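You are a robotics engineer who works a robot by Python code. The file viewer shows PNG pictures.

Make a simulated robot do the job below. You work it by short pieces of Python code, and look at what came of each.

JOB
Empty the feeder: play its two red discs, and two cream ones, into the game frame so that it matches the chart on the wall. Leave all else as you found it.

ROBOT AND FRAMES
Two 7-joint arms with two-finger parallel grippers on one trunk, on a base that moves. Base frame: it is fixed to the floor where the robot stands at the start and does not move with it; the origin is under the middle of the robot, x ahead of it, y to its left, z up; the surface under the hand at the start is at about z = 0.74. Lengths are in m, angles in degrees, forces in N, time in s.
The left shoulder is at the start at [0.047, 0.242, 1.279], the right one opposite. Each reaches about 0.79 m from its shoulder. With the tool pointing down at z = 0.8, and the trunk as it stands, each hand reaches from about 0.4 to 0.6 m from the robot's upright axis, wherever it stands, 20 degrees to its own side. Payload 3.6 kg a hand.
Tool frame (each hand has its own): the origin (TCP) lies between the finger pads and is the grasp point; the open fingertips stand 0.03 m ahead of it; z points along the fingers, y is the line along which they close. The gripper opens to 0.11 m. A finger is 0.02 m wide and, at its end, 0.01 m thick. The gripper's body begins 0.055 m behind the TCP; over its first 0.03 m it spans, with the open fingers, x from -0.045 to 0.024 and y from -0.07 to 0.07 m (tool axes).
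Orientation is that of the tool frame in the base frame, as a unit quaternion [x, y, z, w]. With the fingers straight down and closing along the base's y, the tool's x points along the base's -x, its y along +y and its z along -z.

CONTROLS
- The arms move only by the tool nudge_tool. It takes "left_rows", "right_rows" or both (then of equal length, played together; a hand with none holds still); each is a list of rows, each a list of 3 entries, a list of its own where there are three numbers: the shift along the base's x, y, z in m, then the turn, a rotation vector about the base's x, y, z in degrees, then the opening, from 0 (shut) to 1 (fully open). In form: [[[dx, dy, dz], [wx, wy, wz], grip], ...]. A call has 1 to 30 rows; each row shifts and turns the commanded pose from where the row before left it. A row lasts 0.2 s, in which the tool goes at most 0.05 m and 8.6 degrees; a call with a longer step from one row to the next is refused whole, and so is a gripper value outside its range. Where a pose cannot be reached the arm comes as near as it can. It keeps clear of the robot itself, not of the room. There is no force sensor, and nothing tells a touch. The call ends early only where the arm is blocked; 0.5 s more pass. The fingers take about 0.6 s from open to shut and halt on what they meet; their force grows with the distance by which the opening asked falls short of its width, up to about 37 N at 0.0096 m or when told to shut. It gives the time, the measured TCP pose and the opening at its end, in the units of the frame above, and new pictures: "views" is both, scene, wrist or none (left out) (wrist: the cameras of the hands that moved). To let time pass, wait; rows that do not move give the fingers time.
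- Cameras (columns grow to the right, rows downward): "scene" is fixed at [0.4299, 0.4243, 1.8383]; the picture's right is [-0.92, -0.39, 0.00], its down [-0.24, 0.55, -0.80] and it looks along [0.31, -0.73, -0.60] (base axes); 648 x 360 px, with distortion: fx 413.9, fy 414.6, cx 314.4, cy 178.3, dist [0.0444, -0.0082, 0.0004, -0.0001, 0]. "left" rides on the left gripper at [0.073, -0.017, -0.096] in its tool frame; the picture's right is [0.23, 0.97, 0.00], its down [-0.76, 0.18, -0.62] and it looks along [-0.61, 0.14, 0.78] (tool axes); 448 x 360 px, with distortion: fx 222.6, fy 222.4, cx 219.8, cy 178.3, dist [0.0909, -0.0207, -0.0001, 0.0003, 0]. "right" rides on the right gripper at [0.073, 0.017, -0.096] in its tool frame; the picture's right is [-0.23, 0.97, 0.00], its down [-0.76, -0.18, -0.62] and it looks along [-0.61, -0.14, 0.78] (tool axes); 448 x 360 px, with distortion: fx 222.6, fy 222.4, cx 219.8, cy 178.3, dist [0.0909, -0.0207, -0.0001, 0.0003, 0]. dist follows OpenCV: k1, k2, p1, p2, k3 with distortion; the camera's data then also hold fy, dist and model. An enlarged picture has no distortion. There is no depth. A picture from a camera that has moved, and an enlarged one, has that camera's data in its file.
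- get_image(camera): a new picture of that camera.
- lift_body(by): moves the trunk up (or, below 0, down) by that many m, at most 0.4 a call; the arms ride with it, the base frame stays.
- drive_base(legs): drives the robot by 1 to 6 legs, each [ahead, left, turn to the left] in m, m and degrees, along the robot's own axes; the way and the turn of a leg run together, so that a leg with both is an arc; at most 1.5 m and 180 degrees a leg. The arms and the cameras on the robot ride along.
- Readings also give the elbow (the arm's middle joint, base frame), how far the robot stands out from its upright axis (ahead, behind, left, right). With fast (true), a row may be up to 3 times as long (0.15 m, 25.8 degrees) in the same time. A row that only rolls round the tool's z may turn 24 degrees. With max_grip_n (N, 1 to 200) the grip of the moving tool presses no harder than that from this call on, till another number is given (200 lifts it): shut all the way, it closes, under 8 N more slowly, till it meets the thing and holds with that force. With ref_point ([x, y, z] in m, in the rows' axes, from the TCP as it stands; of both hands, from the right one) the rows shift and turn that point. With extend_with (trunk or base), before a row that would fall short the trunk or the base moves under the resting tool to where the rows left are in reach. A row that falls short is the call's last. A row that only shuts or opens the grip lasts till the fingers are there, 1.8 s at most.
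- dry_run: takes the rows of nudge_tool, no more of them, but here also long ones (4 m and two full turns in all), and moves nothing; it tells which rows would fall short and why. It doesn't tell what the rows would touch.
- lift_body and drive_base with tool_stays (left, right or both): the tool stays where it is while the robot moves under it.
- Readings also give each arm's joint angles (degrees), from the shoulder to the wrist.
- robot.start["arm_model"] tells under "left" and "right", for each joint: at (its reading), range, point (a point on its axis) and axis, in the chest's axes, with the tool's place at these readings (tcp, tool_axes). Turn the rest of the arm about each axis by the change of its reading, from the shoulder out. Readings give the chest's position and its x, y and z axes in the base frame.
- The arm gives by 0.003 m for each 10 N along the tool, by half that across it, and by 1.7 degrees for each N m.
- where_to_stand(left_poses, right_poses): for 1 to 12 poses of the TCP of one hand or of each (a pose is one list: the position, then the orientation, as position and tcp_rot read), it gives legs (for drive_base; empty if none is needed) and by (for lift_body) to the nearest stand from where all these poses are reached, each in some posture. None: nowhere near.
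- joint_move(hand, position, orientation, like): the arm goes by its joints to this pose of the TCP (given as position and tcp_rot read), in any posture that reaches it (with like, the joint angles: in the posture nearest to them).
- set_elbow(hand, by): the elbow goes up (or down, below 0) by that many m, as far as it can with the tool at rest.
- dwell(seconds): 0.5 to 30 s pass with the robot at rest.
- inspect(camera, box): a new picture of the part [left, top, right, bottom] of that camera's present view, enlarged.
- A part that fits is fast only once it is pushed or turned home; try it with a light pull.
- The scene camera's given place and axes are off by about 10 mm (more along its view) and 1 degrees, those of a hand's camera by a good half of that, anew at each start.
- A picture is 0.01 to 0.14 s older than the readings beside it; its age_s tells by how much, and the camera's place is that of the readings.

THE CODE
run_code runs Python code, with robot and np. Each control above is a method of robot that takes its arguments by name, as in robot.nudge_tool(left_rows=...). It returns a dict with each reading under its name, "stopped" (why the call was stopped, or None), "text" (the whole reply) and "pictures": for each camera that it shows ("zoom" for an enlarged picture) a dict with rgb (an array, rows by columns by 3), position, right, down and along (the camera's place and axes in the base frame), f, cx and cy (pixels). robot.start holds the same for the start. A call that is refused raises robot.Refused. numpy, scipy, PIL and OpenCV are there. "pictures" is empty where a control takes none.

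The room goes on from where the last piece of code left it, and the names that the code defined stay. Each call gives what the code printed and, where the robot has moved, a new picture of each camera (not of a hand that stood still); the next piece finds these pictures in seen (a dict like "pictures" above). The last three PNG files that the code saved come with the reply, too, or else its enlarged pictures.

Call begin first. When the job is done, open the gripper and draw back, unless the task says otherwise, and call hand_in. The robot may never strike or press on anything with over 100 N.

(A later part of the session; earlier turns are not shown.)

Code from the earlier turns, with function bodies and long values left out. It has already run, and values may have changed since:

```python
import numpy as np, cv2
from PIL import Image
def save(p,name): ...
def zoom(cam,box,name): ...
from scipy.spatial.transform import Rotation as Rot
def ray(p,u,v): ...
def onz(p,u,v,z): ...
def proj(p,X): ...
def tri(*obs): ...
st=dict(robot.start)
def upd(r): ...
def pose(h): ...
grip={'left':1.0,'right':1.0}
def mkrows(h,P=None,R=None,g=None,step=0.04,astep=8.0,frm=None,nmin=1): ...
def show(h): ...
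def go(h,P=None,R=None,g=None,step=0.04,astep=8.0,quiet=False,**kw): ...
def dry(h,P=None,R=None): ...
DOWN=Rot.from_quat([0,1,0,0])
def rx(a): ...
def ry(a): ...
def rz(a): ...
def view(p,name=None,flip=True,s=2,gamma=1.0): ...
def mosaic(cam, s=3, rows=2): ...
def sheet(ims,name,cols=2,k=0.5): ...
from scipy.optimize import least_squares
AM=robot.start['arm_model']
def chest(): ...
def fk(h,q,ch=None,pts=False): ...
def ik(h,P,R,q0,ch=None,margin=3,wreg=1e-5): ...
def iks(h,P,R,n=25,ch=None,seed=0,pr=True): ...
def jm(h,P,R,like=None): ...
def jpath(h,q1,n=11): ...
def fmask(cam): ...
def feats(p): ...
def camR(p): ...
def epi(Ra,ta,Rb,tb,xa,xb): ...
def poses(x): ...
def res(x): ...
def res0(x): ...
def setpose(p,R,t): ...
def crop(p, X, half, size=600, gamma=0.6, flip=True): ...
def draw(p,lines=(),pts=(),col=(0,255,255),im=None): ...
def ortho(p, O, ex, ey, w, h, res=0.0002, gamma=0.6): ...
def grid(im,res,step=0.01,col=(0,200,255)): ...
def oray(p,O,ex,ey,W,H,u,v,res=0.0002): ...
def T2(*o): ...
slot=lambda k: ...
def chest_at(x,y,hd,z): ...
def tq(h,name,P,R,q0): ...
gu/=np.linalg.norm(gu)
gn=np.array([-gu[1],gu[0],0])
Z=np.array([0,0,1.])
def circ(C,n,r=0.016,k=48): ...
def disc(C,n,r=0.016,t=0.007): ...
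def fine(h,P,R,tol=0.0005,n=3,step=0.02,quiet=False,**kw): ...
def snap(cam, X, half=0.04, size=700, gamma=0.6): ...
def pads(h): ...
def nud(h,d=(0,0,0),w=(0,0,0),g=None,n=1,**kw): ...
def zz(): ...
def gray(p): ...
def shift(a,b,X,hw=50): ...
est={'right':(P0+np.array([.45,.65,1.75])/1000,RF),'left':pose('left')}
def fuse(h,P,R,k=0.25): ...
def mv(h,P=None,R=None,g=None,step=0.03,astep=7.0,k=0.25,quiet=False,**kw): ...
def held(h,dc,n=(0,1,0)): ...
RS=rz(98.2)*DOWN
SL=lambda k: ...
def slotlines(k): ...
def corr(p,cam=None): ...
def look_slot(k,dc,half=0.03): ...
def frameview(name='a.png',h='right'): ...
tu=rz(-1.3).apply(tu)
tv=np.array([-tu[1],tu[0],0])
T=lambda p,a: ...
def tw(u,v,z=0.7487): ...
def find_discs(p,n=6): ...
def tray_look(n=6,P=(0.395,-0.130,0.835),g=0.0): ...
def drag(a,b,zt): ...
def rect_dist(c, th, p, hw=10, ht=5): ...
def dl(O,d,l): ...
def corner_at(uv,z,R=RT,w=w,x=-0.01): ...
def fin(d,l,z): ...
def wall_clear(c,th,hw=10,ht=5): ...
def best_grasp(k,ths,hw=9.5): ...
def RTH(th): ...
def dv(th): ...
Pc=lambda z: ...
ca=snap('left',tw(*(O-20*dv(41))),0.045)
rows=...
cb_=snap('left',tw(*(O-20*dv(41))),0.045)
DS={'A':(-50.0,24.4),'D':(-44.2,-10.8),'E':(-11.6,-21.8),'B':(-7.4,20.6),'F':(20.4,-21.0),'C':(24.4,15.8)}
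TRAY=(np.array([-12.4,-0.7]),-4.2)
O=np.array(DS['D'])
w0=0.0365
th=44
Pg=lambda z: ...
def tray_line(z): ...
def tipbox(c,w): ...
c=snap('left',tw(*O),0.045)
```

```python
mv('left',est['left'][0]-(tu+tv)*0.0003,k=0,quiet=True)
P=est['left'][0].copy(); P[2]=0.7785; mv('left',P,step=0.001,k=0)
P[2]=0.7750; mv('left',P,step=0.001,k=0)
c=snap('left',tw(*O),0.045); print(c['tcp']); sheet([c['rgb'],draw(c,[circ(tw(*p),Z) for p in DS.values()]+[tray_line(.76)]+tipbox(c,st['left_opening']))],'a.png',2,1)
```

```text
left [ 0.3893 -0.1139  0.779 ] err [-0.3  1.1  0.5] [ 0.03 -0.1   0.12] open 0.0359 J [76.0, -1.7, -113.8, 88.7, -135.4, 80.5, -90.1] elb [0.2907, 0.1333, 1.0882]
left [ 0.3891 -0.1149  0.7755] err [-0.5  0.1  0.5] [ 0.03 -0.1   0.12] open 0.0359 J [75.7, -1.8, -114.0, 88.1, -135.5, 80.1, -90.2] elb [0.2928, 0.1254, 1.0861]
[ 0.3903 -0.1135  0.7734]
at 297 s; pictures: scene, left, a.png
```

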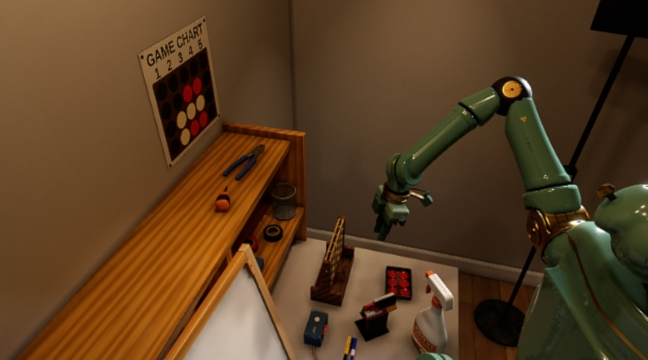

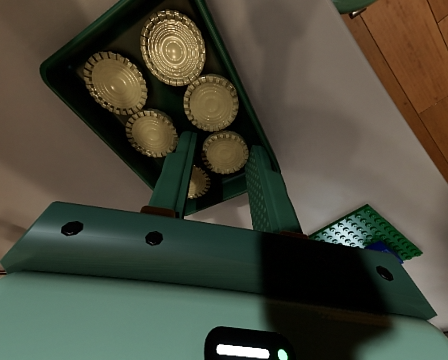

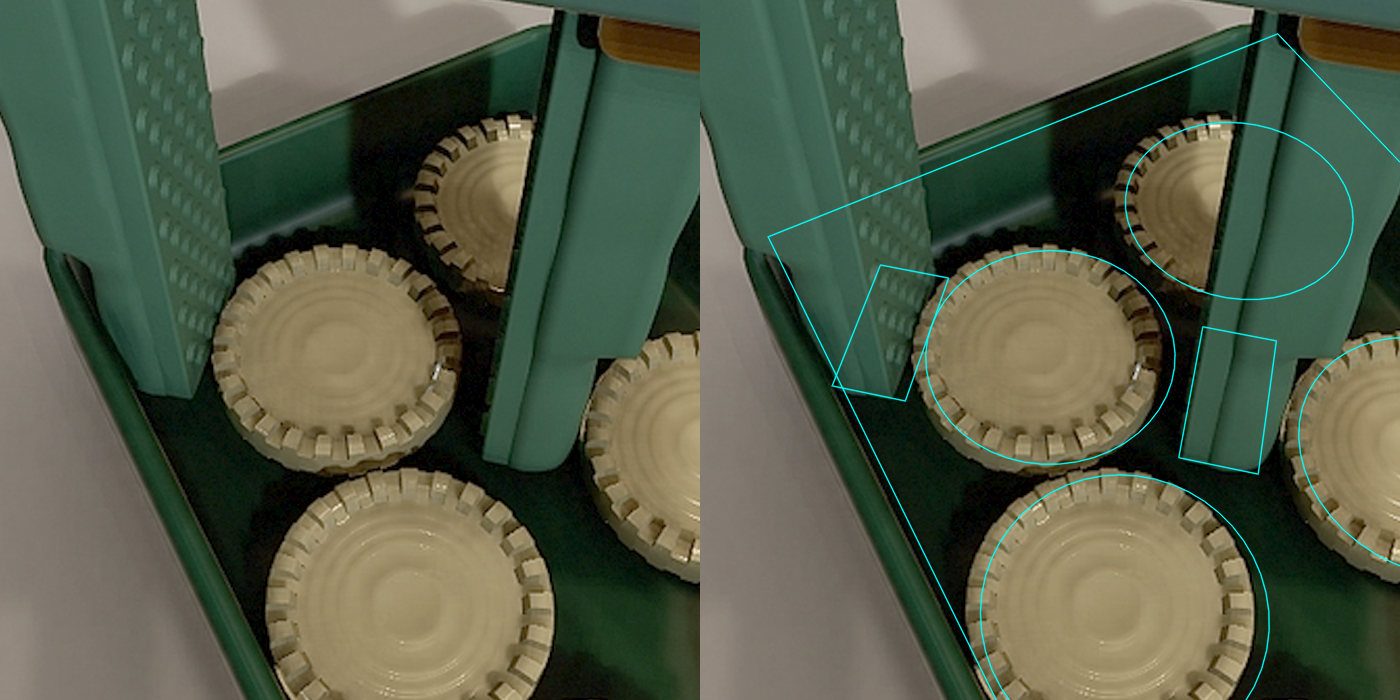

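```python
P[2]=0.7742; mv('left',P,step=0.001,k=0)
nud('left',g=0.0,max_grip_n=15); upd(robot.dwell(seconds=1.0)); print(st['left_opening'])
mv('left',est['left'][0]+[0,0,0.025],step=0.004,k=0)
mv('left',est['left'][0]+[0,0,0.06],step=0.015)
p,r=pose('left'); c=snap('left',p+r.apply([0,0,.028]),0.035)
dl_=np.array([0,0,0.0275])
sheet([c['rgb'],draw(c,disc(c['tcp']+c['rot'].apply(dl_),c['rot'].apply([0,0,1])))],'a.png',2,1)
```

```text
left [ 0.389  -0.1136  0.7737] err [-0.6  1.4 -0.5] [ 0.03 -0.1   0.12] open 0.0359 J [75.5, -1.9, -114.1, 88.1, -135.5, 80.0, -90.1] elb [0.2898, 0.1305, 1.0835]
0.0311
left [ 0.3895 -0.1142  0.7987] err [-0.1  0.8 -0.5] [-0.    0.01  0.12] open 0.0311 J [78.7, -1.2, -112.9, 91.7, -134.1, 82.2, -89.6] elb [0.2962, 0.135, 1.1001]
left [ 0.3897 -0.1147  0.8592] err [0.1 0.3 0. ] [-0.    0.01  0.12] open 0.0311 J [85.2, 0.2, -108.5, 99.1, -131.2, 88.2, -89.4] elb [0.3062, 0.1451, 1.1347]
at 305 s; pictures: scene, left, a.png
```

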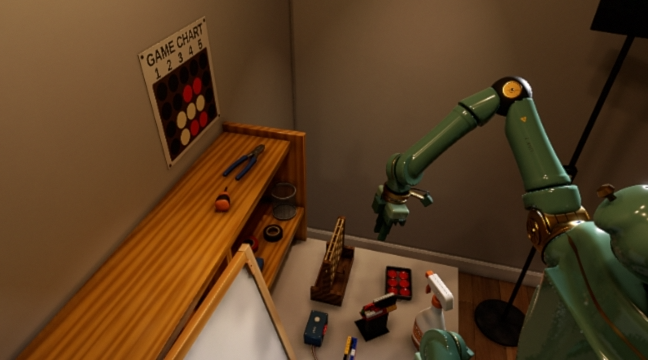

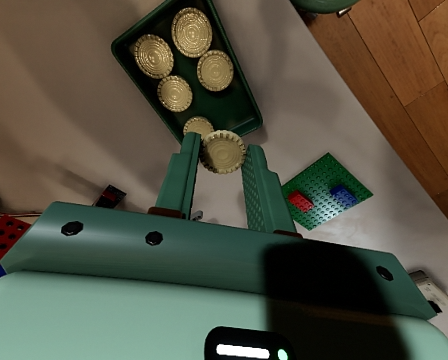

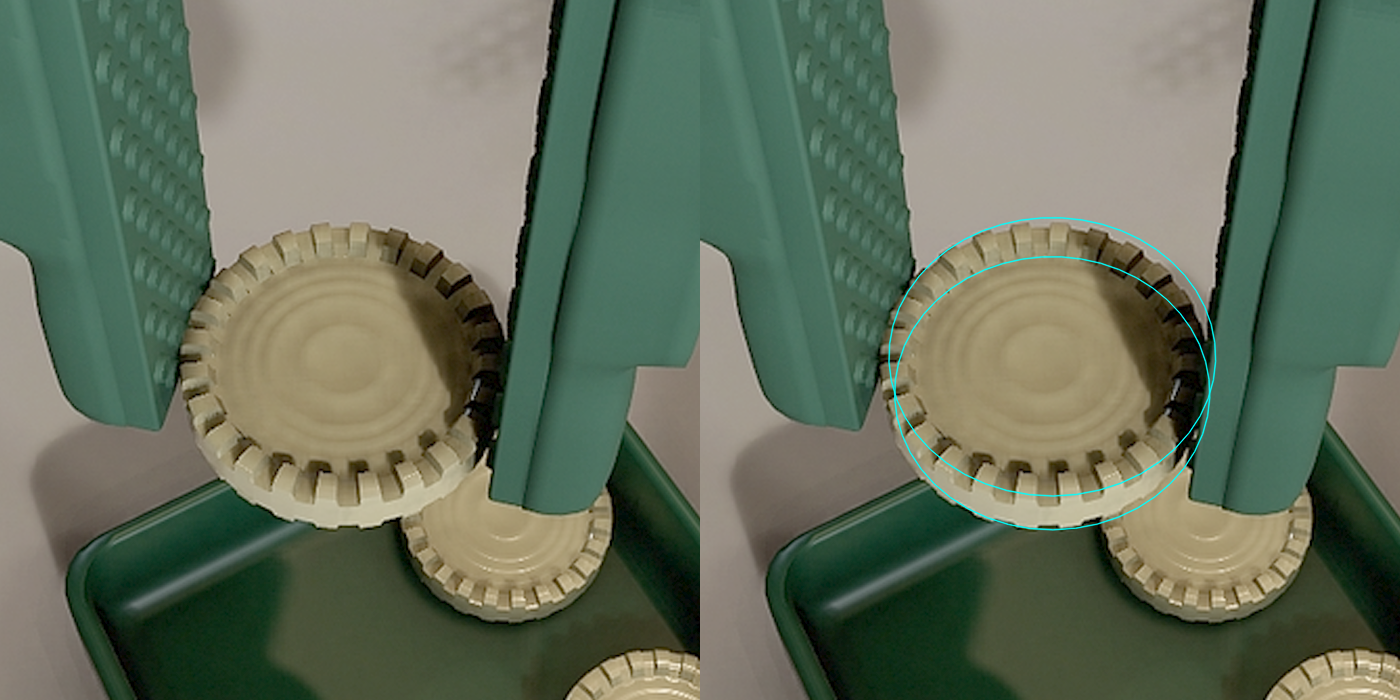

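```python
def margin(h,q): rg=np.array(AM[h]['range']); return np.min(np.minimum(q-rg[:,0],rg[:,1]-q))
def RL(psi,pitch): return rz(psi)*ry(-(90-pitch))*DOWN   # left points along heading psi, pitch below the horizontal
def RR(Rl,s):
    M=Rl.as_matrix(); z=M[:,0]; y=s*M[:,2]; return Rot.from_matrix(np.stack([np.cross(y,z),y,z],1))
ql0=np.array(st['left_joint angles']); qr0=np.array([-20,125,15,110,135,-70,0.])
res_=[]
for X in ([.46,-.10,1.0],[.48,-.14,1.04],[.44,-.12,1.08]):
  for psi in (-60,-45,-30,0):
    for pitch in (0,25,45):
        Rl=RL(psi,pitch); ql,el=ik('left',np.array(X)-Rl.apply(dl_),Rl,ql0)
        for s in(1,-1):
            Rr=RR(Rl,s); qr,er=ik('right',np.array(X)-Rr.apply([0,0,.034]),Rr,qr0)
            if max(el,er)<2e-3: res_.append((min(margin('left',ql),margin('right',qr)),X,psi,pitch,s,ql,qr))
res_.sort(key=lambda a:-a[0])
for m_,X,psi,pitch,s,ql,qr in res_[:16]:
    pl=fk('left',ql,pts=True)[2]; pr=fk('right',qr,pts=True)[2]
    print(round(m_),X,psi,pitch,s,ql.round(),qr.round(),'Lelb',pl[3].round(2),'Lwr',pl[5].round(2),'Relb',pr[3].round(2),'Rwr',pr[5].round(2))
```

```text
11 [0.44, -0.12, 1.08] -60 25 1 [ 114.   31. -116.  126. -152.    7. -117.] [ -49.  136.   66.  124.  139.  -65. -100.] Lelb [0.21 0.28 1.28] Lwr [0.34 0.05 1.17] Relb [ 0.49 -0.49  1.33] Rwr [ 0.49 -0.2   1.28]
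9 [0.48, -0.14, 1.04] -60 25 1 [ 106.   23. -115.  115. -155.    6. -117.] [ -53.  132.   61.  120.  136.  -64. -109.] Lelb [0.24 0.26 1.24] Lwr [0.38 0.03 1.13] Relb [ 0.5  -0.5   1.31] Rwr [ 0.53 -0.22  1.24]
7 [0.46, -0.1, 1.0] -60 45 -1 [ 128.   11. -136.  116. -148.   -1. -104.] [-54. 136.  44. 118. 157. -32.  27.] Lelb [0.25 0.2  1.35] Lwr [0.38 0.03 1.15] Relb [ 0.51 -0.48  1.31] Rwr [ 0.54 -0.24  1.16]
4 [0.46, -0.1, 1.0] -60 25 1 [ 101.   31. -117.  117. -160.    3. -119.] [ -60.  140.   62.  119.  126.  -56. -104.] Lelb [0.21 0.29 1.21] Lwr [0.36 0.07 1.09] Relb [ 0.52 -0.46  1.3 ] Rwr [ 0.51 -0.18  1.2 ]
3 [0.48, -0.14, 1.04] -45 25 1 [  84.   26.  -93.  124. -161.   42. -139.] [ -58.  134.   66.  114.  144.  -73. -124.] Lelb [0.23 0.27 1.14] Lwr [ 0.34 -0.    1.13] Relb [ 0.51 -0.49  1.3 ] Rwr [ 0.55 -0.21  1.24]
3 [0.44, -0.12, 1.08] -45 25 1 [  96.   33.  -97.  135. -161.   43. -129.] [ -54.  137.   70.  118.  147.  -74. -115.] Lelb [0.21 0.29 1.2 ] Lwr [0.3  0.02 1.17] Relb [ 0.5  -0.47  1.32] Rwr [ 0.51 -0.19  1.28]
3 [0.46, -0.1, 1.0] -60 45 1 [ 128.   11. -136.  116. -148.   -1. -104.] [ -63.  131.   56.  119.  143.  -38. -138.] Lelb [0.25 0.2  1.35] Lwr [0.38 0.03 1.15] Relb [ 0.51 -0.5   1.27] Rwr [ 0.54 -0.24  1.16]
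3 [0.46, -0.1, 1.0] -60 25 -1 [ 101.   31. -117.  117. -160.    3. -119.] [-52. 144.  52. 119. 131. -47.  69.] Lelb [0.21 0.29 1.21] Lwr [0.36 0.07 1.09] Relb [ 0.51 -0.44  1.33] Rwr [ 0.51 -0.18  1.2 ]
3 [0.44, -0.12, 1.08] -45 45 1 [ 110.   25.  -97.  127. -127.   54. -148.] [ -63.  128.   71.  116.  157.  -66. -136.] Lelb [0.24 0.26 1.27] Lwr [ 0.33 -0.01  1.23] Relb [ 0.5  -0.52  1.27] Rwr [ 0.55 -0.23  1.24]
3 [0.48, -0.14, 1.04] -60 25 -1 [ 106.   23. -115.  115. -155.    6. -117.] [-35. 144.  37. 120. 153. -46.  48.] Lelb [0.24 0.26 1.24] Lwr [0.38 0.03 1.13] Relb [ 0.47 -0.47  1.39] Rwr [ 0.53 -0.22  1.24]
3 [0.46, -0.1, 1.0] -45 25 1 [  76.   35.  -92.  126. -161.   37. -145.] [ -63.  142.   64.  113.  137.  -63. -122.] Lelb [0.18 0.29 1.11] Lwr [0.32 0.04 1.09] Relb [ 0.52 -0.44  1.29] Rwr [ 0.53 -0.17  1.2 ]
3 [0.48, -0.14, 1.04] -45 45 -1 [ 108.   17. -103.  117. -130.   46. -145.] [-63. 127.  63. 109. 161. -66.  31.] Lelb [0.26 0.23 1.26] Lwr [ 0.37 -0.03  1.19] Relb [ 0.5  -0.52  1.27] Rwr [ 0.59 -0.25  1.2 ]
3 [0.44, -0.12, 1.08] -45 45 -1 [ 110.   25.  -97.  127. -127.   54. -148.] [-57. 129.  64. 116. 161. -63.  39.] Lelb [0.24 0.26 1.27] Lwr [ 0.33 -0.01  1.23] Relb [ 0.5  -0.51  1.29] Rwr [ 0.55 -0.23  1.24]
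3 [0.46, -0.1, 1.0] -45 25 -1 [  76.   35.  -92.  126. -161.   37. -145.] [-58. 144.  58. 113. 140. -59.  53.] Lelb [0.18 0.29 1.11] Lwr [0.32 0.04 1.09] Relb [ 0.52 -0.44  1.31] Rwr [ 0.53 -0.17  1.2 ]
3 [0.44, -0.12, 1.08] -45 25 -1 [  96.   33.  -97.  135. -161.   43. -129.] [-39. 144.  51. 118. 157. -61.  49.] Lelb [0.21 0.29 1.2 ] Lwr [0.3  0.02 1.17] Relb [ 0.48 -0.46  1.38] Rwr [ 0.51 -0.19  1.28]
3 [0.48, -0.14, 1.04] -45 45 1 [ 108.   17. -103.  117. -130.   46. -145.] [ -63.  127.   63.  109.  161.  -66. -149.] Lelb [0.26 0.23 1.26] Lwr [ 0.37 -0.03  1.19] Relb [ 0.5  -0.52  1.27] Rwr [ 0.59 -0.25  1.2 ]
at 305 s; pictures: none, as the robot has not moved
```

```python
def armpts(h,q):
    X,Rt,pp=fk(h,q,pts=True); sg=-1 if h=='left' else 1
    pts=[(pp[3]+(pp[5]-pp[3])*s,0.055) for s in np.linspace(0,1,6)]+[(pp[1]+(pp[3]-pp[1])*s,0.06) for s in(.5,.75)]
    pts+=[(X+Rt@np.array(a),r) for a,r in (([0,0,.02],.03),([0,0,-.03],.035),([-.01,.04,-.08],.04),([-.01,-.04,-.08],.04),([0,0,-.135],.05),([.075,sg*.017,-.105],.035))]
    return np.array([p for p,r in pts]),np.array([r for p,r in pts]),X,Rt
BOX=[([.37,-.365,.74],[.47,-.262,1.012]),([.50,-.38,.74],[.61,-.26,.88]),([.55,-.18,.74],[.72,.35,.93]),([.72,-.56,.74],[.78,-.33,.93]),([.30,-.7,.0],[1.1,1,.76]),([.70,-.19,.74],[1.1,.4,1.2]),([.85,-.62,.74],[1.1,1,1.1])]
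def clear(h,q):
    P,r,_,_=armpts(h,q); out=[]
    for lo,hi in BOX: out.append((np.linalg.norm(np.maximum(0,np.maximum(np.array(lo)-P,P-np.array(hi))),axis=1)-r).min())
    return np.array(out)
def hand_cost(x,s,sx,ql0,qr0):
    ql,qr=x[:7],x[7:]; Xl,Ml=fk('left',ql); Xr,Mr=fk('right',qr); Xd=Xl+Ml@dl_
    z=sx*Ml[:,0]; y=s*Ml[:,2]
    r=[(Xr+Mr[:,2]*.034-Xd)*300,(Mr[:,2]-z)*60,(Mr[:,1]-y)*60]
    for h,q,q0 in(('left',ql,ql0),('right',qr,qr0)):
        rg=np.array(AM[h]['range']); r.append(np.maximum(0,35-np.minimum(q-rg[:,0],rg[:,1]-q))/15); r.append((q-q0)/150); r.append(np.maximum(0,0.07-clear(h,q))*60)
        r.append([max(0,35-abs(q[5]))/15])
    r.append((Xd-[.46,-.10,1.02])*8)
    return np.concatenate(r)
qr0=np.array([80,50,-70,100,125,-110,30.]); sol=[]
for sx in(1,-1):
  for s in(1,-1):
    for seed in range(4):
        rng=np.random.default_rng(seed); x0=np.r_[ql0,qr0]+rng.normal(0,25,14)*(seed>0); x0[6]+=rng.choice([0,90,170])*(seed>0); x0[13]+=rng.choice([0,-100,90])*(seed>0)
        o=least_squares(hand_cost,x0,args=(s,sx,ql0,qr0),x_scale=50,max_nfev=60); sol.append((o.cost,s,sx,o.x))
sol.sort(key=lambda a:a[0])
for cst,s,sx,x in sol[:9]:
    Xl,Ml=fk('left',x[:7]); Xr,Mr=fk('right',x[7:]); print(round(cst,2),s,sx,x.round(),'disc',(Xl+Ml@dl_).round(3),'zl',Ml[:,2].round(2),'zr',Mr[:,2].round(2),clear('left',x[:7]).min().round(3),clear('right',x[7:]).min().round(3))
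```

```text
0.22 -1 -1 [  77.   19.  -69.   97. -113.   86.  -41.   64.   50.  -59.  110.  130.
  -73.   73.] disc [ 0.484 -0.086  1.01 ] zl [ 0.12 -0.61 -0.79] zr [-0.41  0.69 -0.59] 0.078 0.07
0.22 -1 -1 [  75.   16.  -65.   94. -117.   93.  -46.   64.   50.  -60.  110.  130.
  -70.   73.] disc [ 0.485 -0.085  1.009] zl [ 0.08 -0.6  -0.79] zr [-0.41  0.71 -0.58] 0.077 0.07
0.26 1 -1 [  69.   14.  -63.   69.  -81.  103.  -96.   76.   33.  -58.  111.  130.
 -115.  -30.] disc [ 0.469 -0.08   1.032] zl [-0.25 -0.93 -0.26] zr [-0.25  0.32 -0.91] 0.07 0.078
0.26 1 -1 [  69.   14.  -63.   69.  -81.  103.  -96.   76.   33.  -58.  111.  130.
 -115.  -30.] disc [ 0.469 -0.08   1.032] zl [-0.25 -0.93 -0.26] zr [-0.25  0.32 -0.91] 0.07 0.078
0.44 -1 1 [ 115.   13. -116.  114. -132.   34. -140.   58.   48.  -45.  109.  133.
  -95.   60.] disc [ 0.501 -0.125  1.015] zl [ 0.52 -0.47 -0.71] zr [-0.41  0.6  -0.69] 0.074 0.07
0.44 -1 1 [ 115.   13. -116.  114. -132.   34. -140.   58.   48.  -45.  109.  133.
  -95.   60.] disc [ 0.501 -0.125  1.015] zl [ 0.52 -0.47 -0.71] zr [-0.41  0.6  -0.69] 0.074 0.07
0.44 -1 1 [ 115.   13. -116.  114. -132.   34. -140.   58.   48.  -45.  109.  133.
  -95.   60.] disc [ 0.501 -0.125  1.015] zl [ 0.52 -0.47 -0.71] zr [-0.41  0.6  -0.69] 0.074 0.07
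0.73 1 1 [  87.   10.  -86.   52.  -69.  126.   13.  112.   10.  -91.  113.  128.
 -129.   25.] disc [ 0.463 -0.045  1.074] zl [-0.49 -0.84 -0.25] zr [ 0.47 -0.01 -0.88] 0.069 0.152
0.73 1 1 [  87.   10.  -86.   52.  -69.  126.   13.  112.   10.  -91.  113.  128.
 -129.   25.] disc [ 0.463 -0.045  1.074] zl [-0.49 -0.84 -0.25] zr [ 0.47 -0.01 -0.88] 0.069 0.152
at 305 s; pictures: none, as the robot has not moved
```

```python
x=[a for a in sol if a[1]==-1 and a[2]==1][0][3]
RHL=Rot.from_matrix(fk('left',x[:7])[1]); RHR=RR(RHL,-1); XH=np.array([0.495,-0.115,1.04])
PHL=XH-RHL.apply(dl_); print(RHL.as_matrix().round(2),RHR.as_matrix().round(2))
mv('left',[0.41,-0.07,1.0],quiet=True)
dry('left',PHL,RHL)
mv('left',PHL,RHL,k=0.5)
PHR=lambda back:XH-RHR.apply([0,0,.0365+back])
dry('right',PHR(0.07),RHR); print(st['right_joint angles'])
q,e=ik('right',PHR(0.07),RHR,x[7:]+[12,0,-15,0,0,0,0]); print(q.round(),e,clear('right',q)); jpath('right',q)
```

```text
[[-0.41  0.75  0.52]
 [ 0.6   0.65 -0.47]
 [-0.69  0.12 -0.71]] [[-0.75 -0.52 -0.41]
 [-0.65  0.47  0.6 ]
 [-0.12  0.71 -0.69]]
every row is in reach
left [ 0.4811 -0.1028  1.0601] err [ 0.5 -0.6  0.5] [-0.29 -0.05  0.21] open 0.0311 J [106.8, 19.9, -101.8, 116.5, -129.1, 48.6, -157.5] elb [0.2569, 0.2428, 1.248]
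every row is in reach
[-2.6, 132.1, -9.5, 120.8, 131.1, -49.0, 25.6]
[ 75.  56. -53. 106. 148. -97.  59.] 4.6889998743786556e-07 [0.1128 0.2086 0.1408 0.2199 0.3097 0.0718 0.214 ]
[ 0.598 -0.402  1.063] [ 0.17  0.12 -0.98] elb [ 0.38 -0.58  1.41] wr [ 0.57 -0.43  1.25]
[ 0.599 -0.417  1.066] [ 0.16  0.21 -0.96] elb [ 0.36 -0.62  1.38] wr [ 0.57 -0.46  1.25]
[ 0.597 -0.422  1.064] [ 0.14  0.3  -0.94] elb [ 0.36 -0.65  1.34] wr [ 0.57 -0.48  1.24]
[ 0.595 -0.415  1.06 ] [ 0.1   0.4  -0.91] elb [ 0.35 -0.66  1.3 ] wr [ 0.58 -0.49  1.23]
[ 0.593 -0.398  1.055] [ 0.06  0.5  -0.87] elb [ 0.36 -0.67  1.26] wr [ 0.58 -0.49  1.22]
[ 0.59  -0.372  1.053] [-0.01  0.58 -0.81] elb [ 0.37 -0.67  1.22] wr [ 0.59 -0.48  1.21]
[ 0.586 -0.338  1.055] [-0.08  0.64 -0.76] elb [ 0.39 -0.66  1.19] wr [ 0.6  -0.46  1.2 ]
[ 0.58  -0.3    1.063] [-0.17  0.68 -0.72] elb [ 0.42 -0.64  1.17] wr [ 0.61 -0.43  1.2 ]
[ 0.57  -0.259  1.076] [-0.26  0.68 -0.68] elb [ 0.44 -0.61  1.15] wr [ 0.62 -0.39  1.21]
[ 0.556 -0.218  1.093] [-0.34  0.66 -0.67] elb [ 0.47 -0.58  1.14] wr [ 0.62 -0.34  1.22]
[ 0.538 -0.179  1.113] [-0.41  0.6  -0.69] elb [ 0.5  -0.54  1.15] wr [ 0.62 -0.29  1.24]
at 311 s; pictures: scene, left
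```

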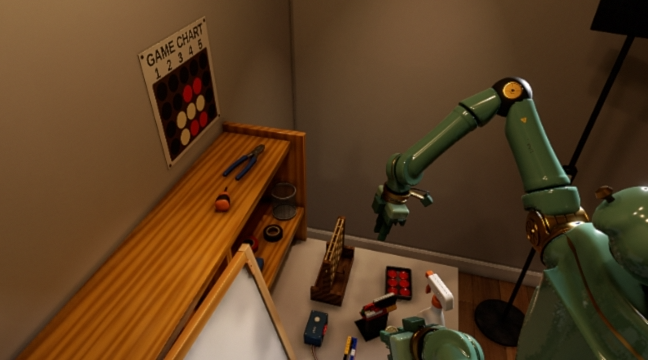

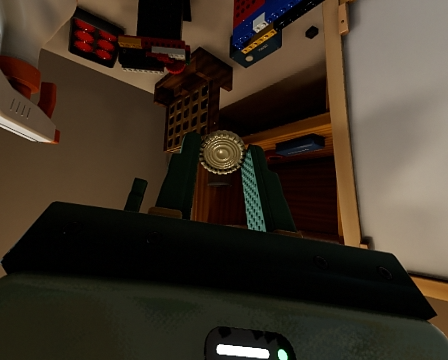

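```python
mv('right',[0.59,-0.39,1.12],g=0.24,quiet=True)
jm('right',PHR(0.07),RHR,like=q); upd(robot.dwell(seconds=0.8)); est['right']=pose('right')
mv('right',PHR(0.06),RHR,k=0.5); mv('right',PHR(0.045),RHR,k=0.35)
dry('right',PHR(0.0),RHR)
def look_ho(half=0.05):
    cr=snap('right',XH,half); cl=snap('left',XH,half)
    Xl=cl['tcp']+cl['rot'].apply(dl_); nl=cl['rot'].apply([0,0,1]); w=st['right_opening']
    print('disc in right tool',cr['rot'].inv().apply(Xl-cr['tcp'])*1000,cr['rot'].inv().apply(nl))
    sheet([draw(cr,disc(Xl,nl)+tipbox(cr,w)),draw(cl,disc(Xl,nl)+tipbox(cr,w))],'a.png',2,1); return cr,cl
cr,cl=look_ho()
```

```text
right [ 0.539  -0.1786  1.1143] z [-0.4052  0.5984 -0.6912] y [-0.5216  0.4696  0.7123] open 0.0268 J [74.2, 55.6, -52.8, 106.3, 147.9, -97.2, 59.7] elb [0.4939, -0.5381, 1.1518]
right [ 0.5339 -0.1722  1.1074] err [-0.4  0.6  0.8] [-0.25  0.05  0.2 ] open 0.0268 J [73.3, 54.8, -53.1, 107.0, 146.6, -96.1, 59.4] elb [0.4979, -0.5317, 1.1472]
right [ 0.5284 -0.164   1.0954] err [ 0.2 -0.2 -0.8] [0.33 0.27 0.23] open 0.0268 J [71.5, 54.0, -53.1, 107.8, 144.1, -93.8, 58.7] elb [0.4904, -0.5309, 1.1377]
every row is in reach
disc in right tool [-1.6923  0.5241 81.1283] [ 0.0039 -1.     -0.0077]
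at 318 s; pictures: scene, right, a.png
```

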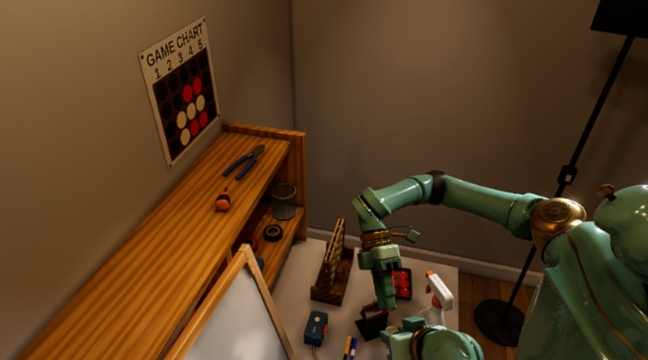

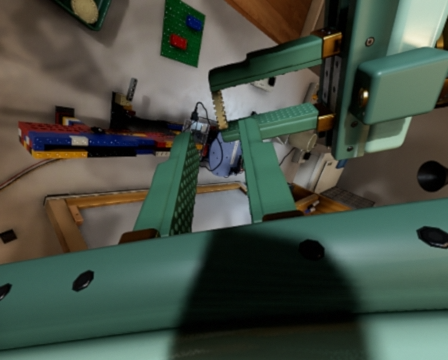

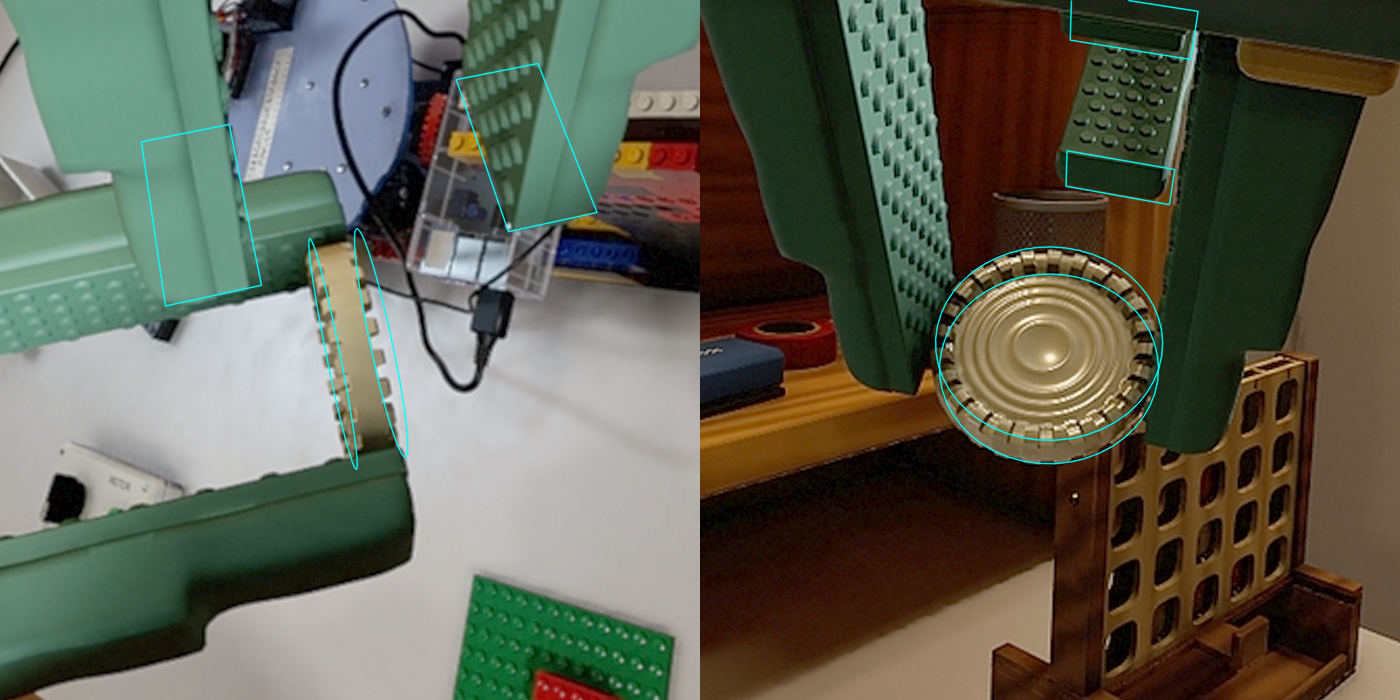

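```python
mv('right',PHR(0.012)+RHR.apply([-.001,.001,0]),step=0.008,k=0)
cr,cl=look_ho(0.035)
```

```text
right [ 0.5144 -0.143   1.0735] err [-0.6 -0.1 -0.8] [0.21 0.17 0.15] open 0.0268 J [69.0, 51.1, -54.3, 109.5, 138.3, -89.8, 59.1] elb [0.497, -0.5165, 1.1238]
disc in right tool [-0.1025 -0.7796 45.6069] [ 0.0048 -1.     -0.008 ]
at 320 s; pictures: scene, right, a.png
```

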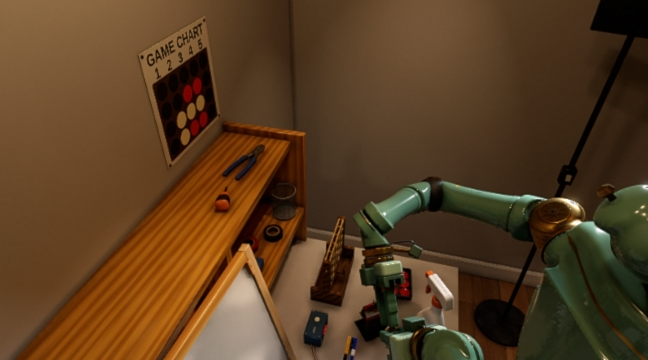

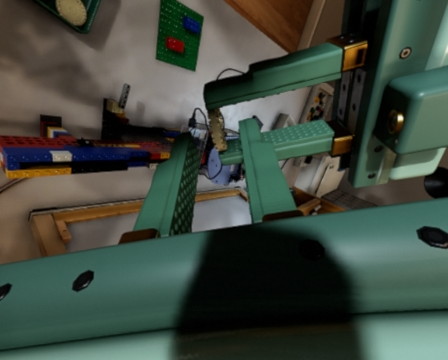

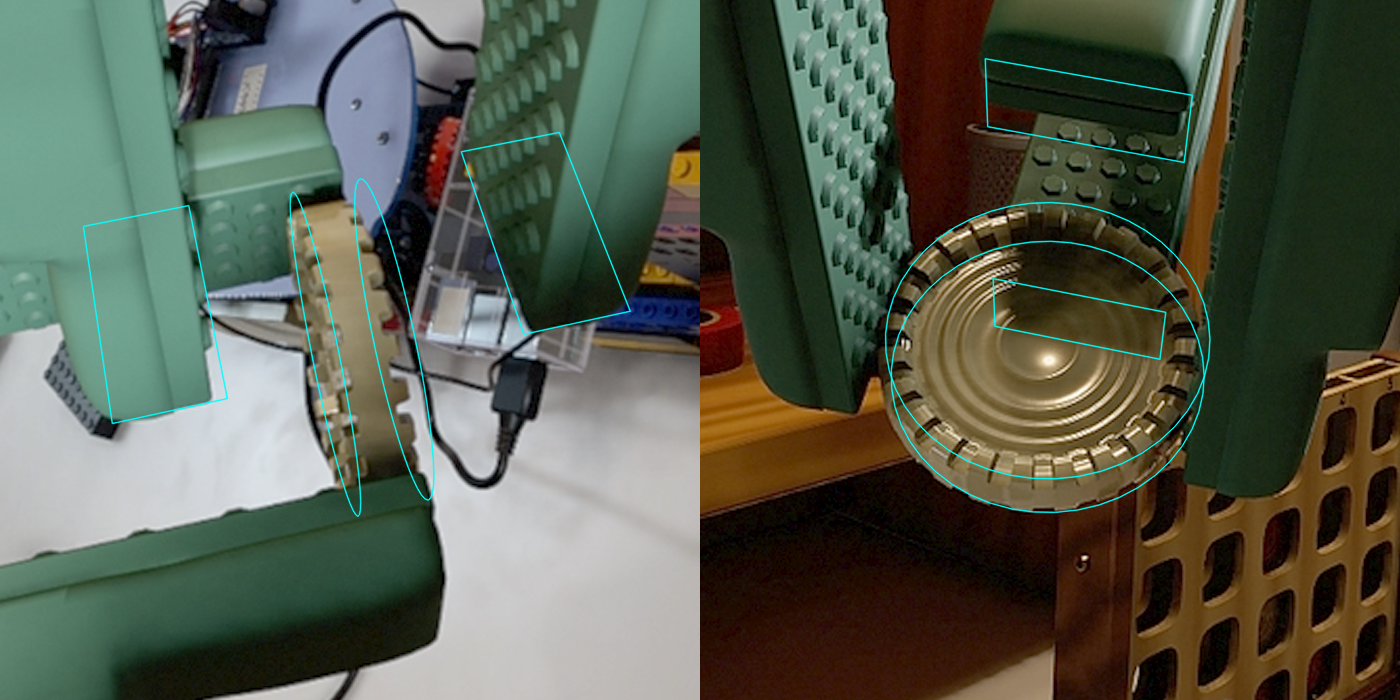

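```python
mv('right',est['right'][0]+RHR.apply([0.0005,0,0.0135]),step=0.004,k=0)
cr,cl=look_ho(0.035); Image.open('a.png').save('b.png')
nud('right',g=0.0,max_grip_n=15); upd(robot.dwell(seconds=1.0)); print(st['right_opening'],st['left_opening'])
cr,cl=look_ho(0.035)
```

```text
right [ 0.5076 -0.1364  1.0639] err [-1.5 -1.2 -1. ] [0.21 0.17 0.15] open 0.0268 J [68.0, 50.1, -54.8, 110.1, 136.0, -88.3, 59.3] elb [0.4968, -0.5125, 1.1178]
disc in right tool [-1.4506 -1.647  33.2823] [ 0.0024 -0.9999 -0.0104]
0.0058 0.0311
disc in right tool [-0.8415 -1.0788 34.533 ] [ 0.0055 -1.     -0.003 ]
at 325 s; pictures: scene, right, b.png, a.png
```

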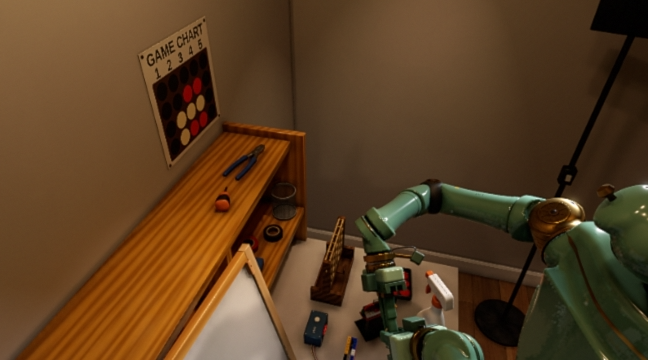

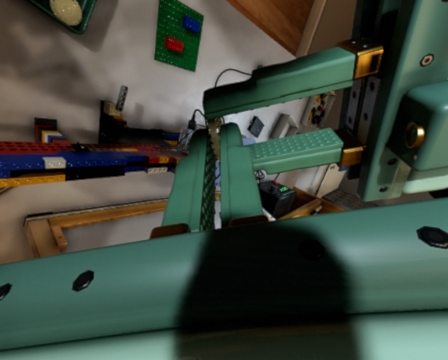

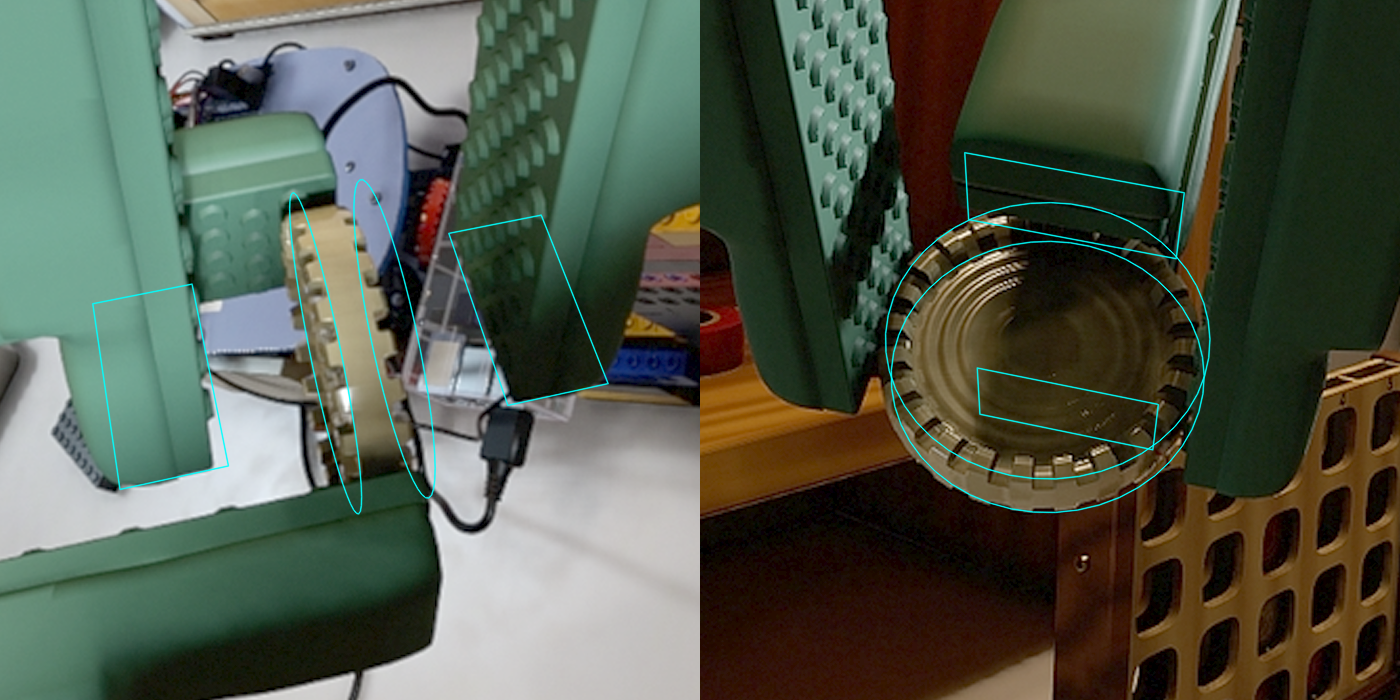

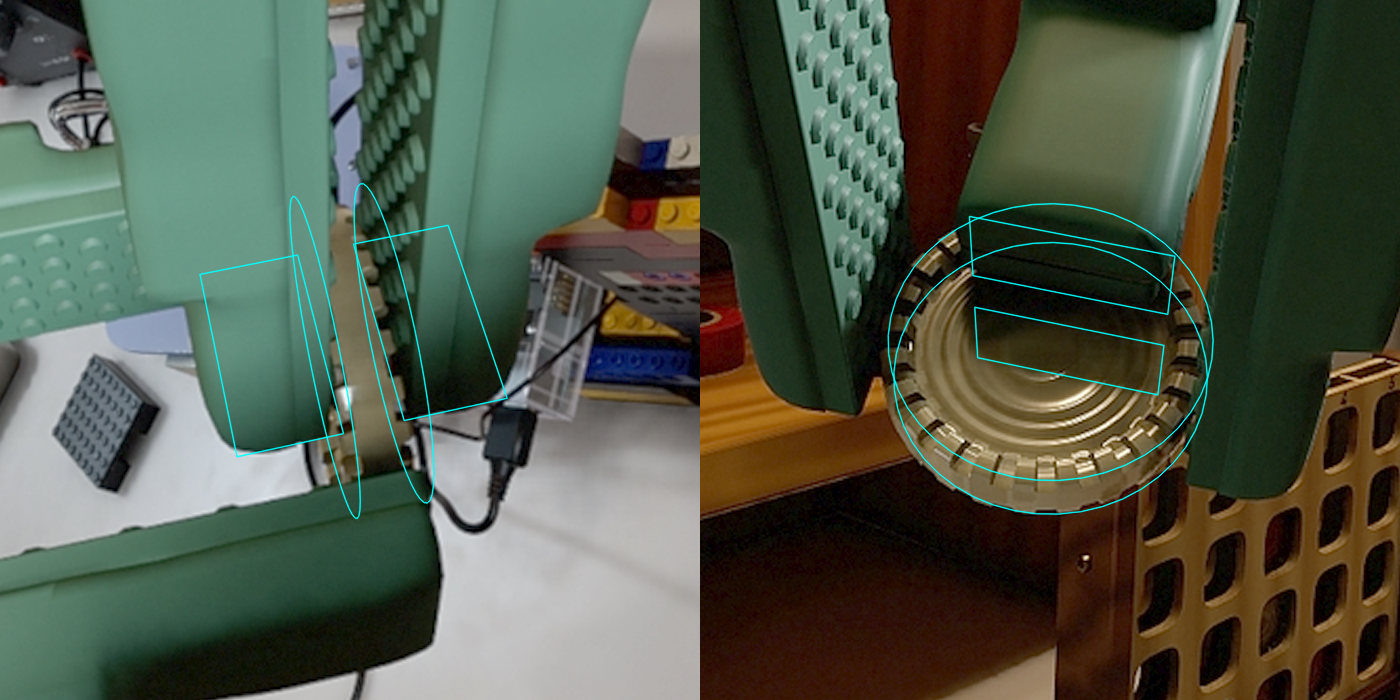

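```python
nud('left',g=0.6,max_grip_n=200); upd(robot.dwell(seconds=0.6))
mv('left',est['left'][0]+RHL.apply([0,0,-0.03]),step=0.01)
print(st['right_opening'])
def look_held(dc):
    p,r=pose('right'); X=p+r.apply(dc); cr=snap('right',X,0.03); cl=snap('left',X,0.03)
    X=cr['tcp']+cr['rot'].apply(dc); n=cr['rot'].apply([0,1,0]); w=st['right_opening']
    sheet([draw(cr,disc(X,n)),draw(cl,disc(X,n)+tipbox(cr,w))],'a.png',2,1)
dc=np.array([0,0,0.0355]); look_held(dc)
```

```text
left [ 0.4666 -0.0873  1.0802] err [ 1.5  1.2 -1.1] [-0.04  0.14 -0.29] open 0.0658 J [109.2, 23.8, -100.8, 120.2, -125.3, 49.2, -159.9] elb [0.2391, 0.2591, 1.2663]
0.0058
at 328 s; pictures: scene, left, a.png
```

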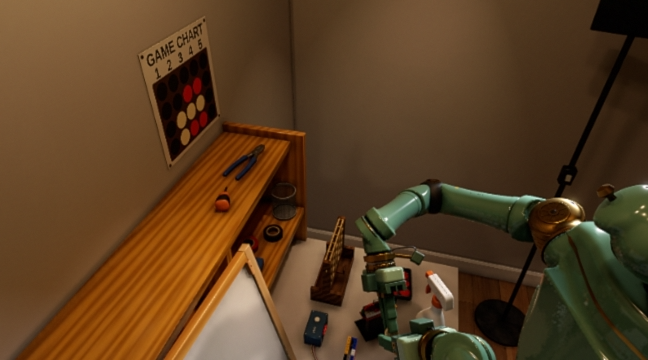

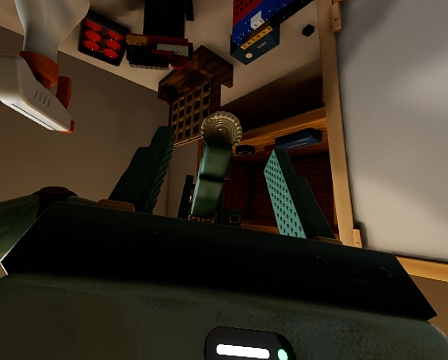

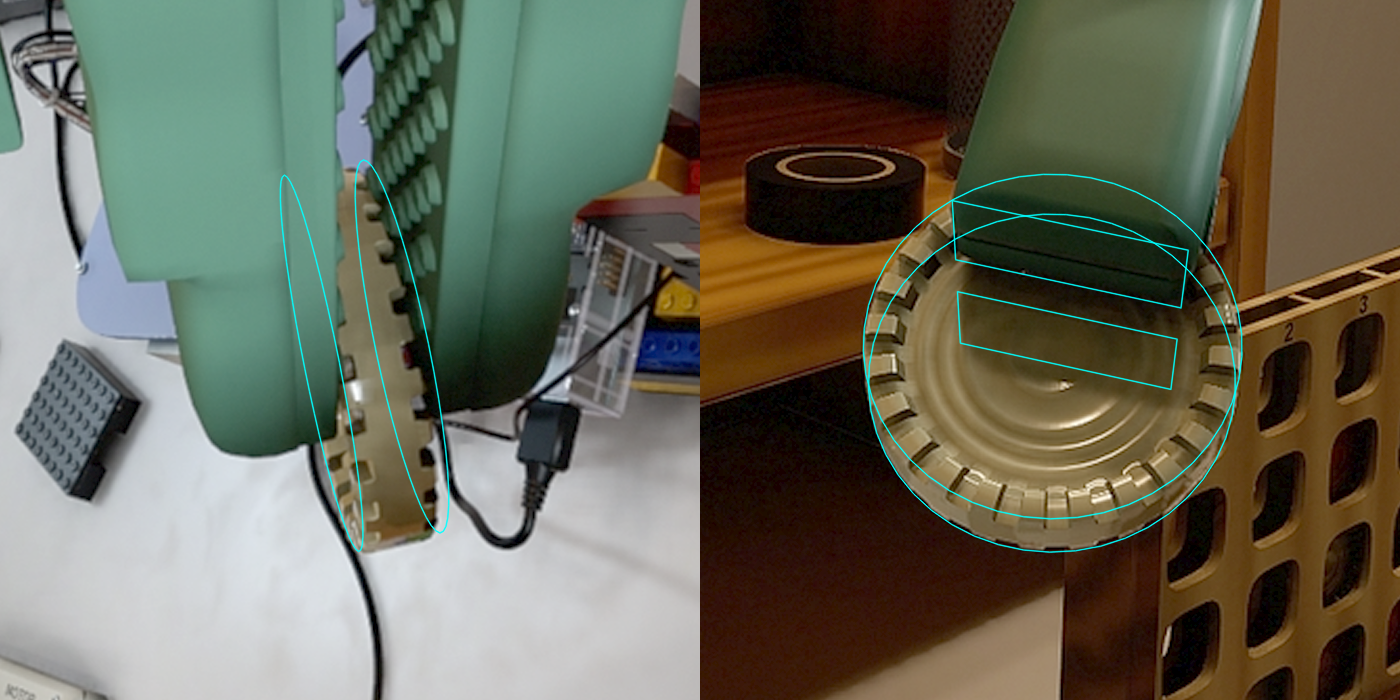

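```python
dc=np.array([0.0003,0.0005,0.0355])
def clr(h): print(h,'clear',clear(h,np.array(st[h+'_joint angles'])).round(3))
def to_slot(k,dc):
    mv('right',[0.68,-0.42,1.08],RS,k=0.3); clr('right')
    mv('right',SL(k)+[0,0,0.06]-RS.apply(dc),RS,k=0.3)
    mv('right',SL(k)+[0,0,0.026]-RS.apply(dc),RS,step=0.01,k=0.25)
    return look_slot(k,dc)
mv('right',PHR(0.06),RHR,quiet=True)
mv('right',[0.60,-0.27,1.11],rz(60)*DOWN); clr('right')
c=to_slot(4,dc)
```

```text
right [ 0.5995 -0.2691  1.1092] err [-0.5  0.9 -0.8] [ 0.06 -0.1   0.1 ] open 0.0057 J [96.2, 55.8, -71.8, 106.5, 145.2, -135.8, 67.0] elb [0.5019, -0.5298, 1.2136]
right clear [0.121 0.181 0.154 0.18  0.301 0.07  0.191]
right [ 0.6806 -0.4207  1.079 ] err [ 0.6 -0.7 -1. ] [ 0.16  0.01 -0.17] open 0.0057 J [76.8, 67.6, -51.0, 91.1, 137.6, -141.8, 1.8] elb [0.4685, -0.5903, 1.1773]
right clear [0.163 0.168 0.243 0.107 0.271 0.174 0.106]
right [ 0.7542 -0.4782  1.0189] err [-0.2 -0.4  1. ] [ 0.16  0.01 -0.17] open 0.0057 J [67.3, 57.7, -37.1, 64.8, 114.1, -135.1, -26.7] elb [0.482, -0.5536, 1.1369]
right [ 0.7532 -0.4778  0.985 ] err [-1.2  0.   1.1] [ 0.16  0.01 -0.17] open 0.0057 J [62.5, 57.0, -35.6, 64.4, 108.9, -128.7, -31.3] elb [0.4772, -0.5542, 1.1238]
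disc rel slot (along, across, up) mm [ 1.0845 -1.8253 26.1714] [ 0.2235  0.0534 -0.2319]
at 338 s; pictures: scene, right, a.png
```

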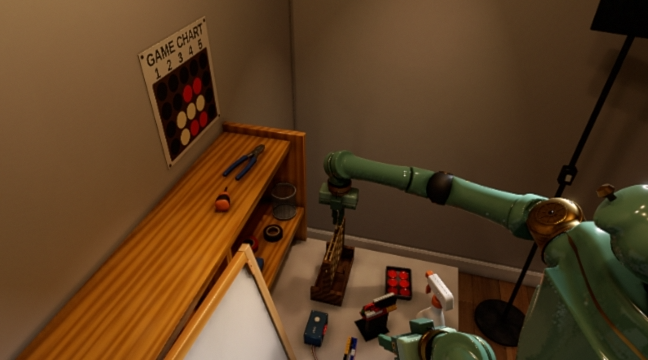

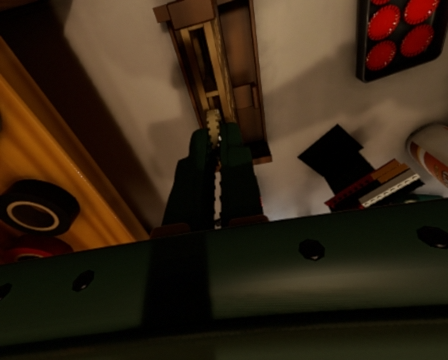

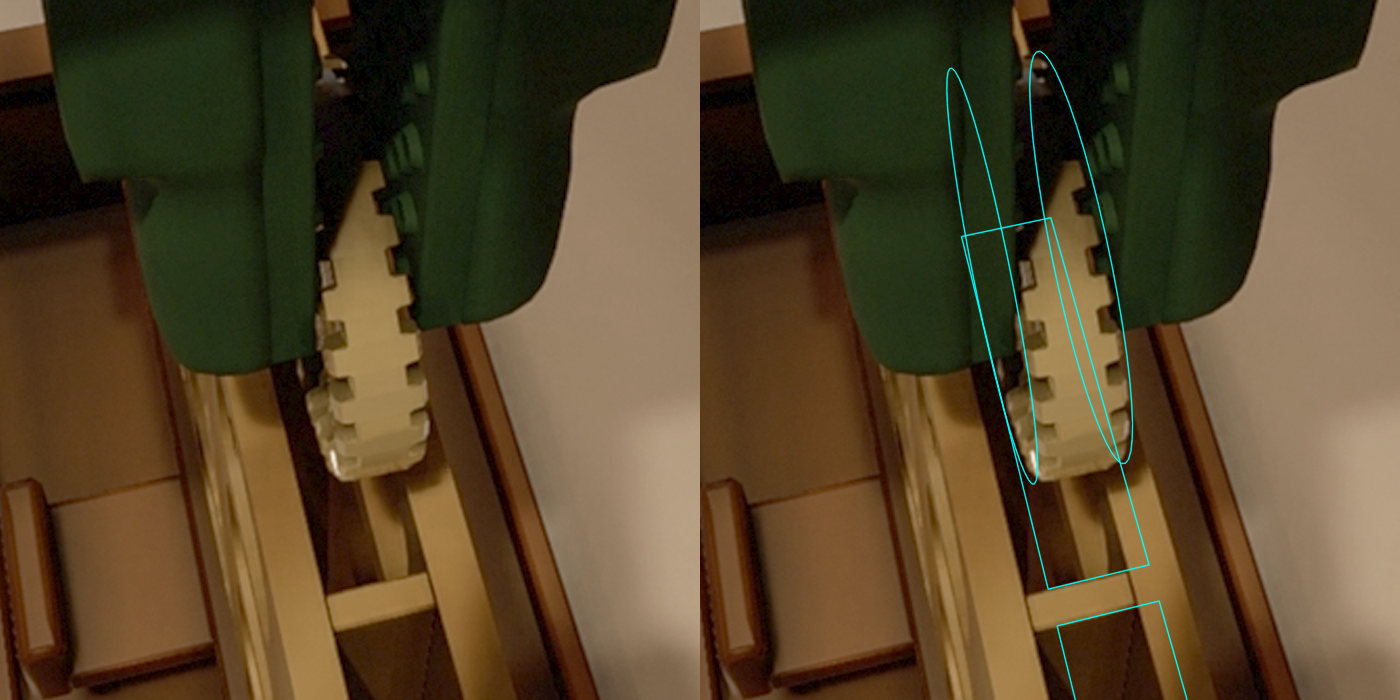

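```python
def rel(c,k,a,b,dc):
    E=(onz(c,*a,SL(k)[2])+onz(c,*b,SL(k)[2]))/2-gu*0.017; X=c['tcp']+c['rot'].apply(dc); d=X-E
    print('disc rel seen slot mm: along',round(d@gu*1000,2),'across',round(d@gn*1000,2),'up',round(d[2]*1000,1)); return d
d=rel(c,4,(327,596),(427,573),dc)
```

```text
disc rel seen slot mm: along 0.85 across 0.06 up 26.2
at 338 s; pictures: none, as the robot has not moved
```

```python
mv('right',est['right'][0]-gu*0.0008-[0,0,0.006],step=0.004,k=0)
mv('right',est['right'][0]-[0,0,0.008],step=0.003,k=0)
c=look_slot(4,dc)
```

```text
right [ 0.7537 -0.4782  0.9784] err [-0.3 -1.2  0.2] [ 0.12  0.01 -0.13] open 0.0057 J [61.8, 56.8, -35.4, 64.4, 108.0, -127.5, -31.9] elb [0.4776, -0.5553, 1.1218]
right [ 0.7539 -0.4776  0.971 ] err [-0.1 -0.6  0.8] [ 0.12  0.01 -0.13] open 0.0057 J [60.9, 56.5, -35.2, 64.0, 106.9, -126.1, -33.1] elb [0.4783, -0.5505, 1.1192]
disc rel slot (along, across, up) mm [-0.8357 -0.2671 11.3076] [ 0.0973  0.048  -0.1206]
at 341 s; pictures: scene, right, a.png
```

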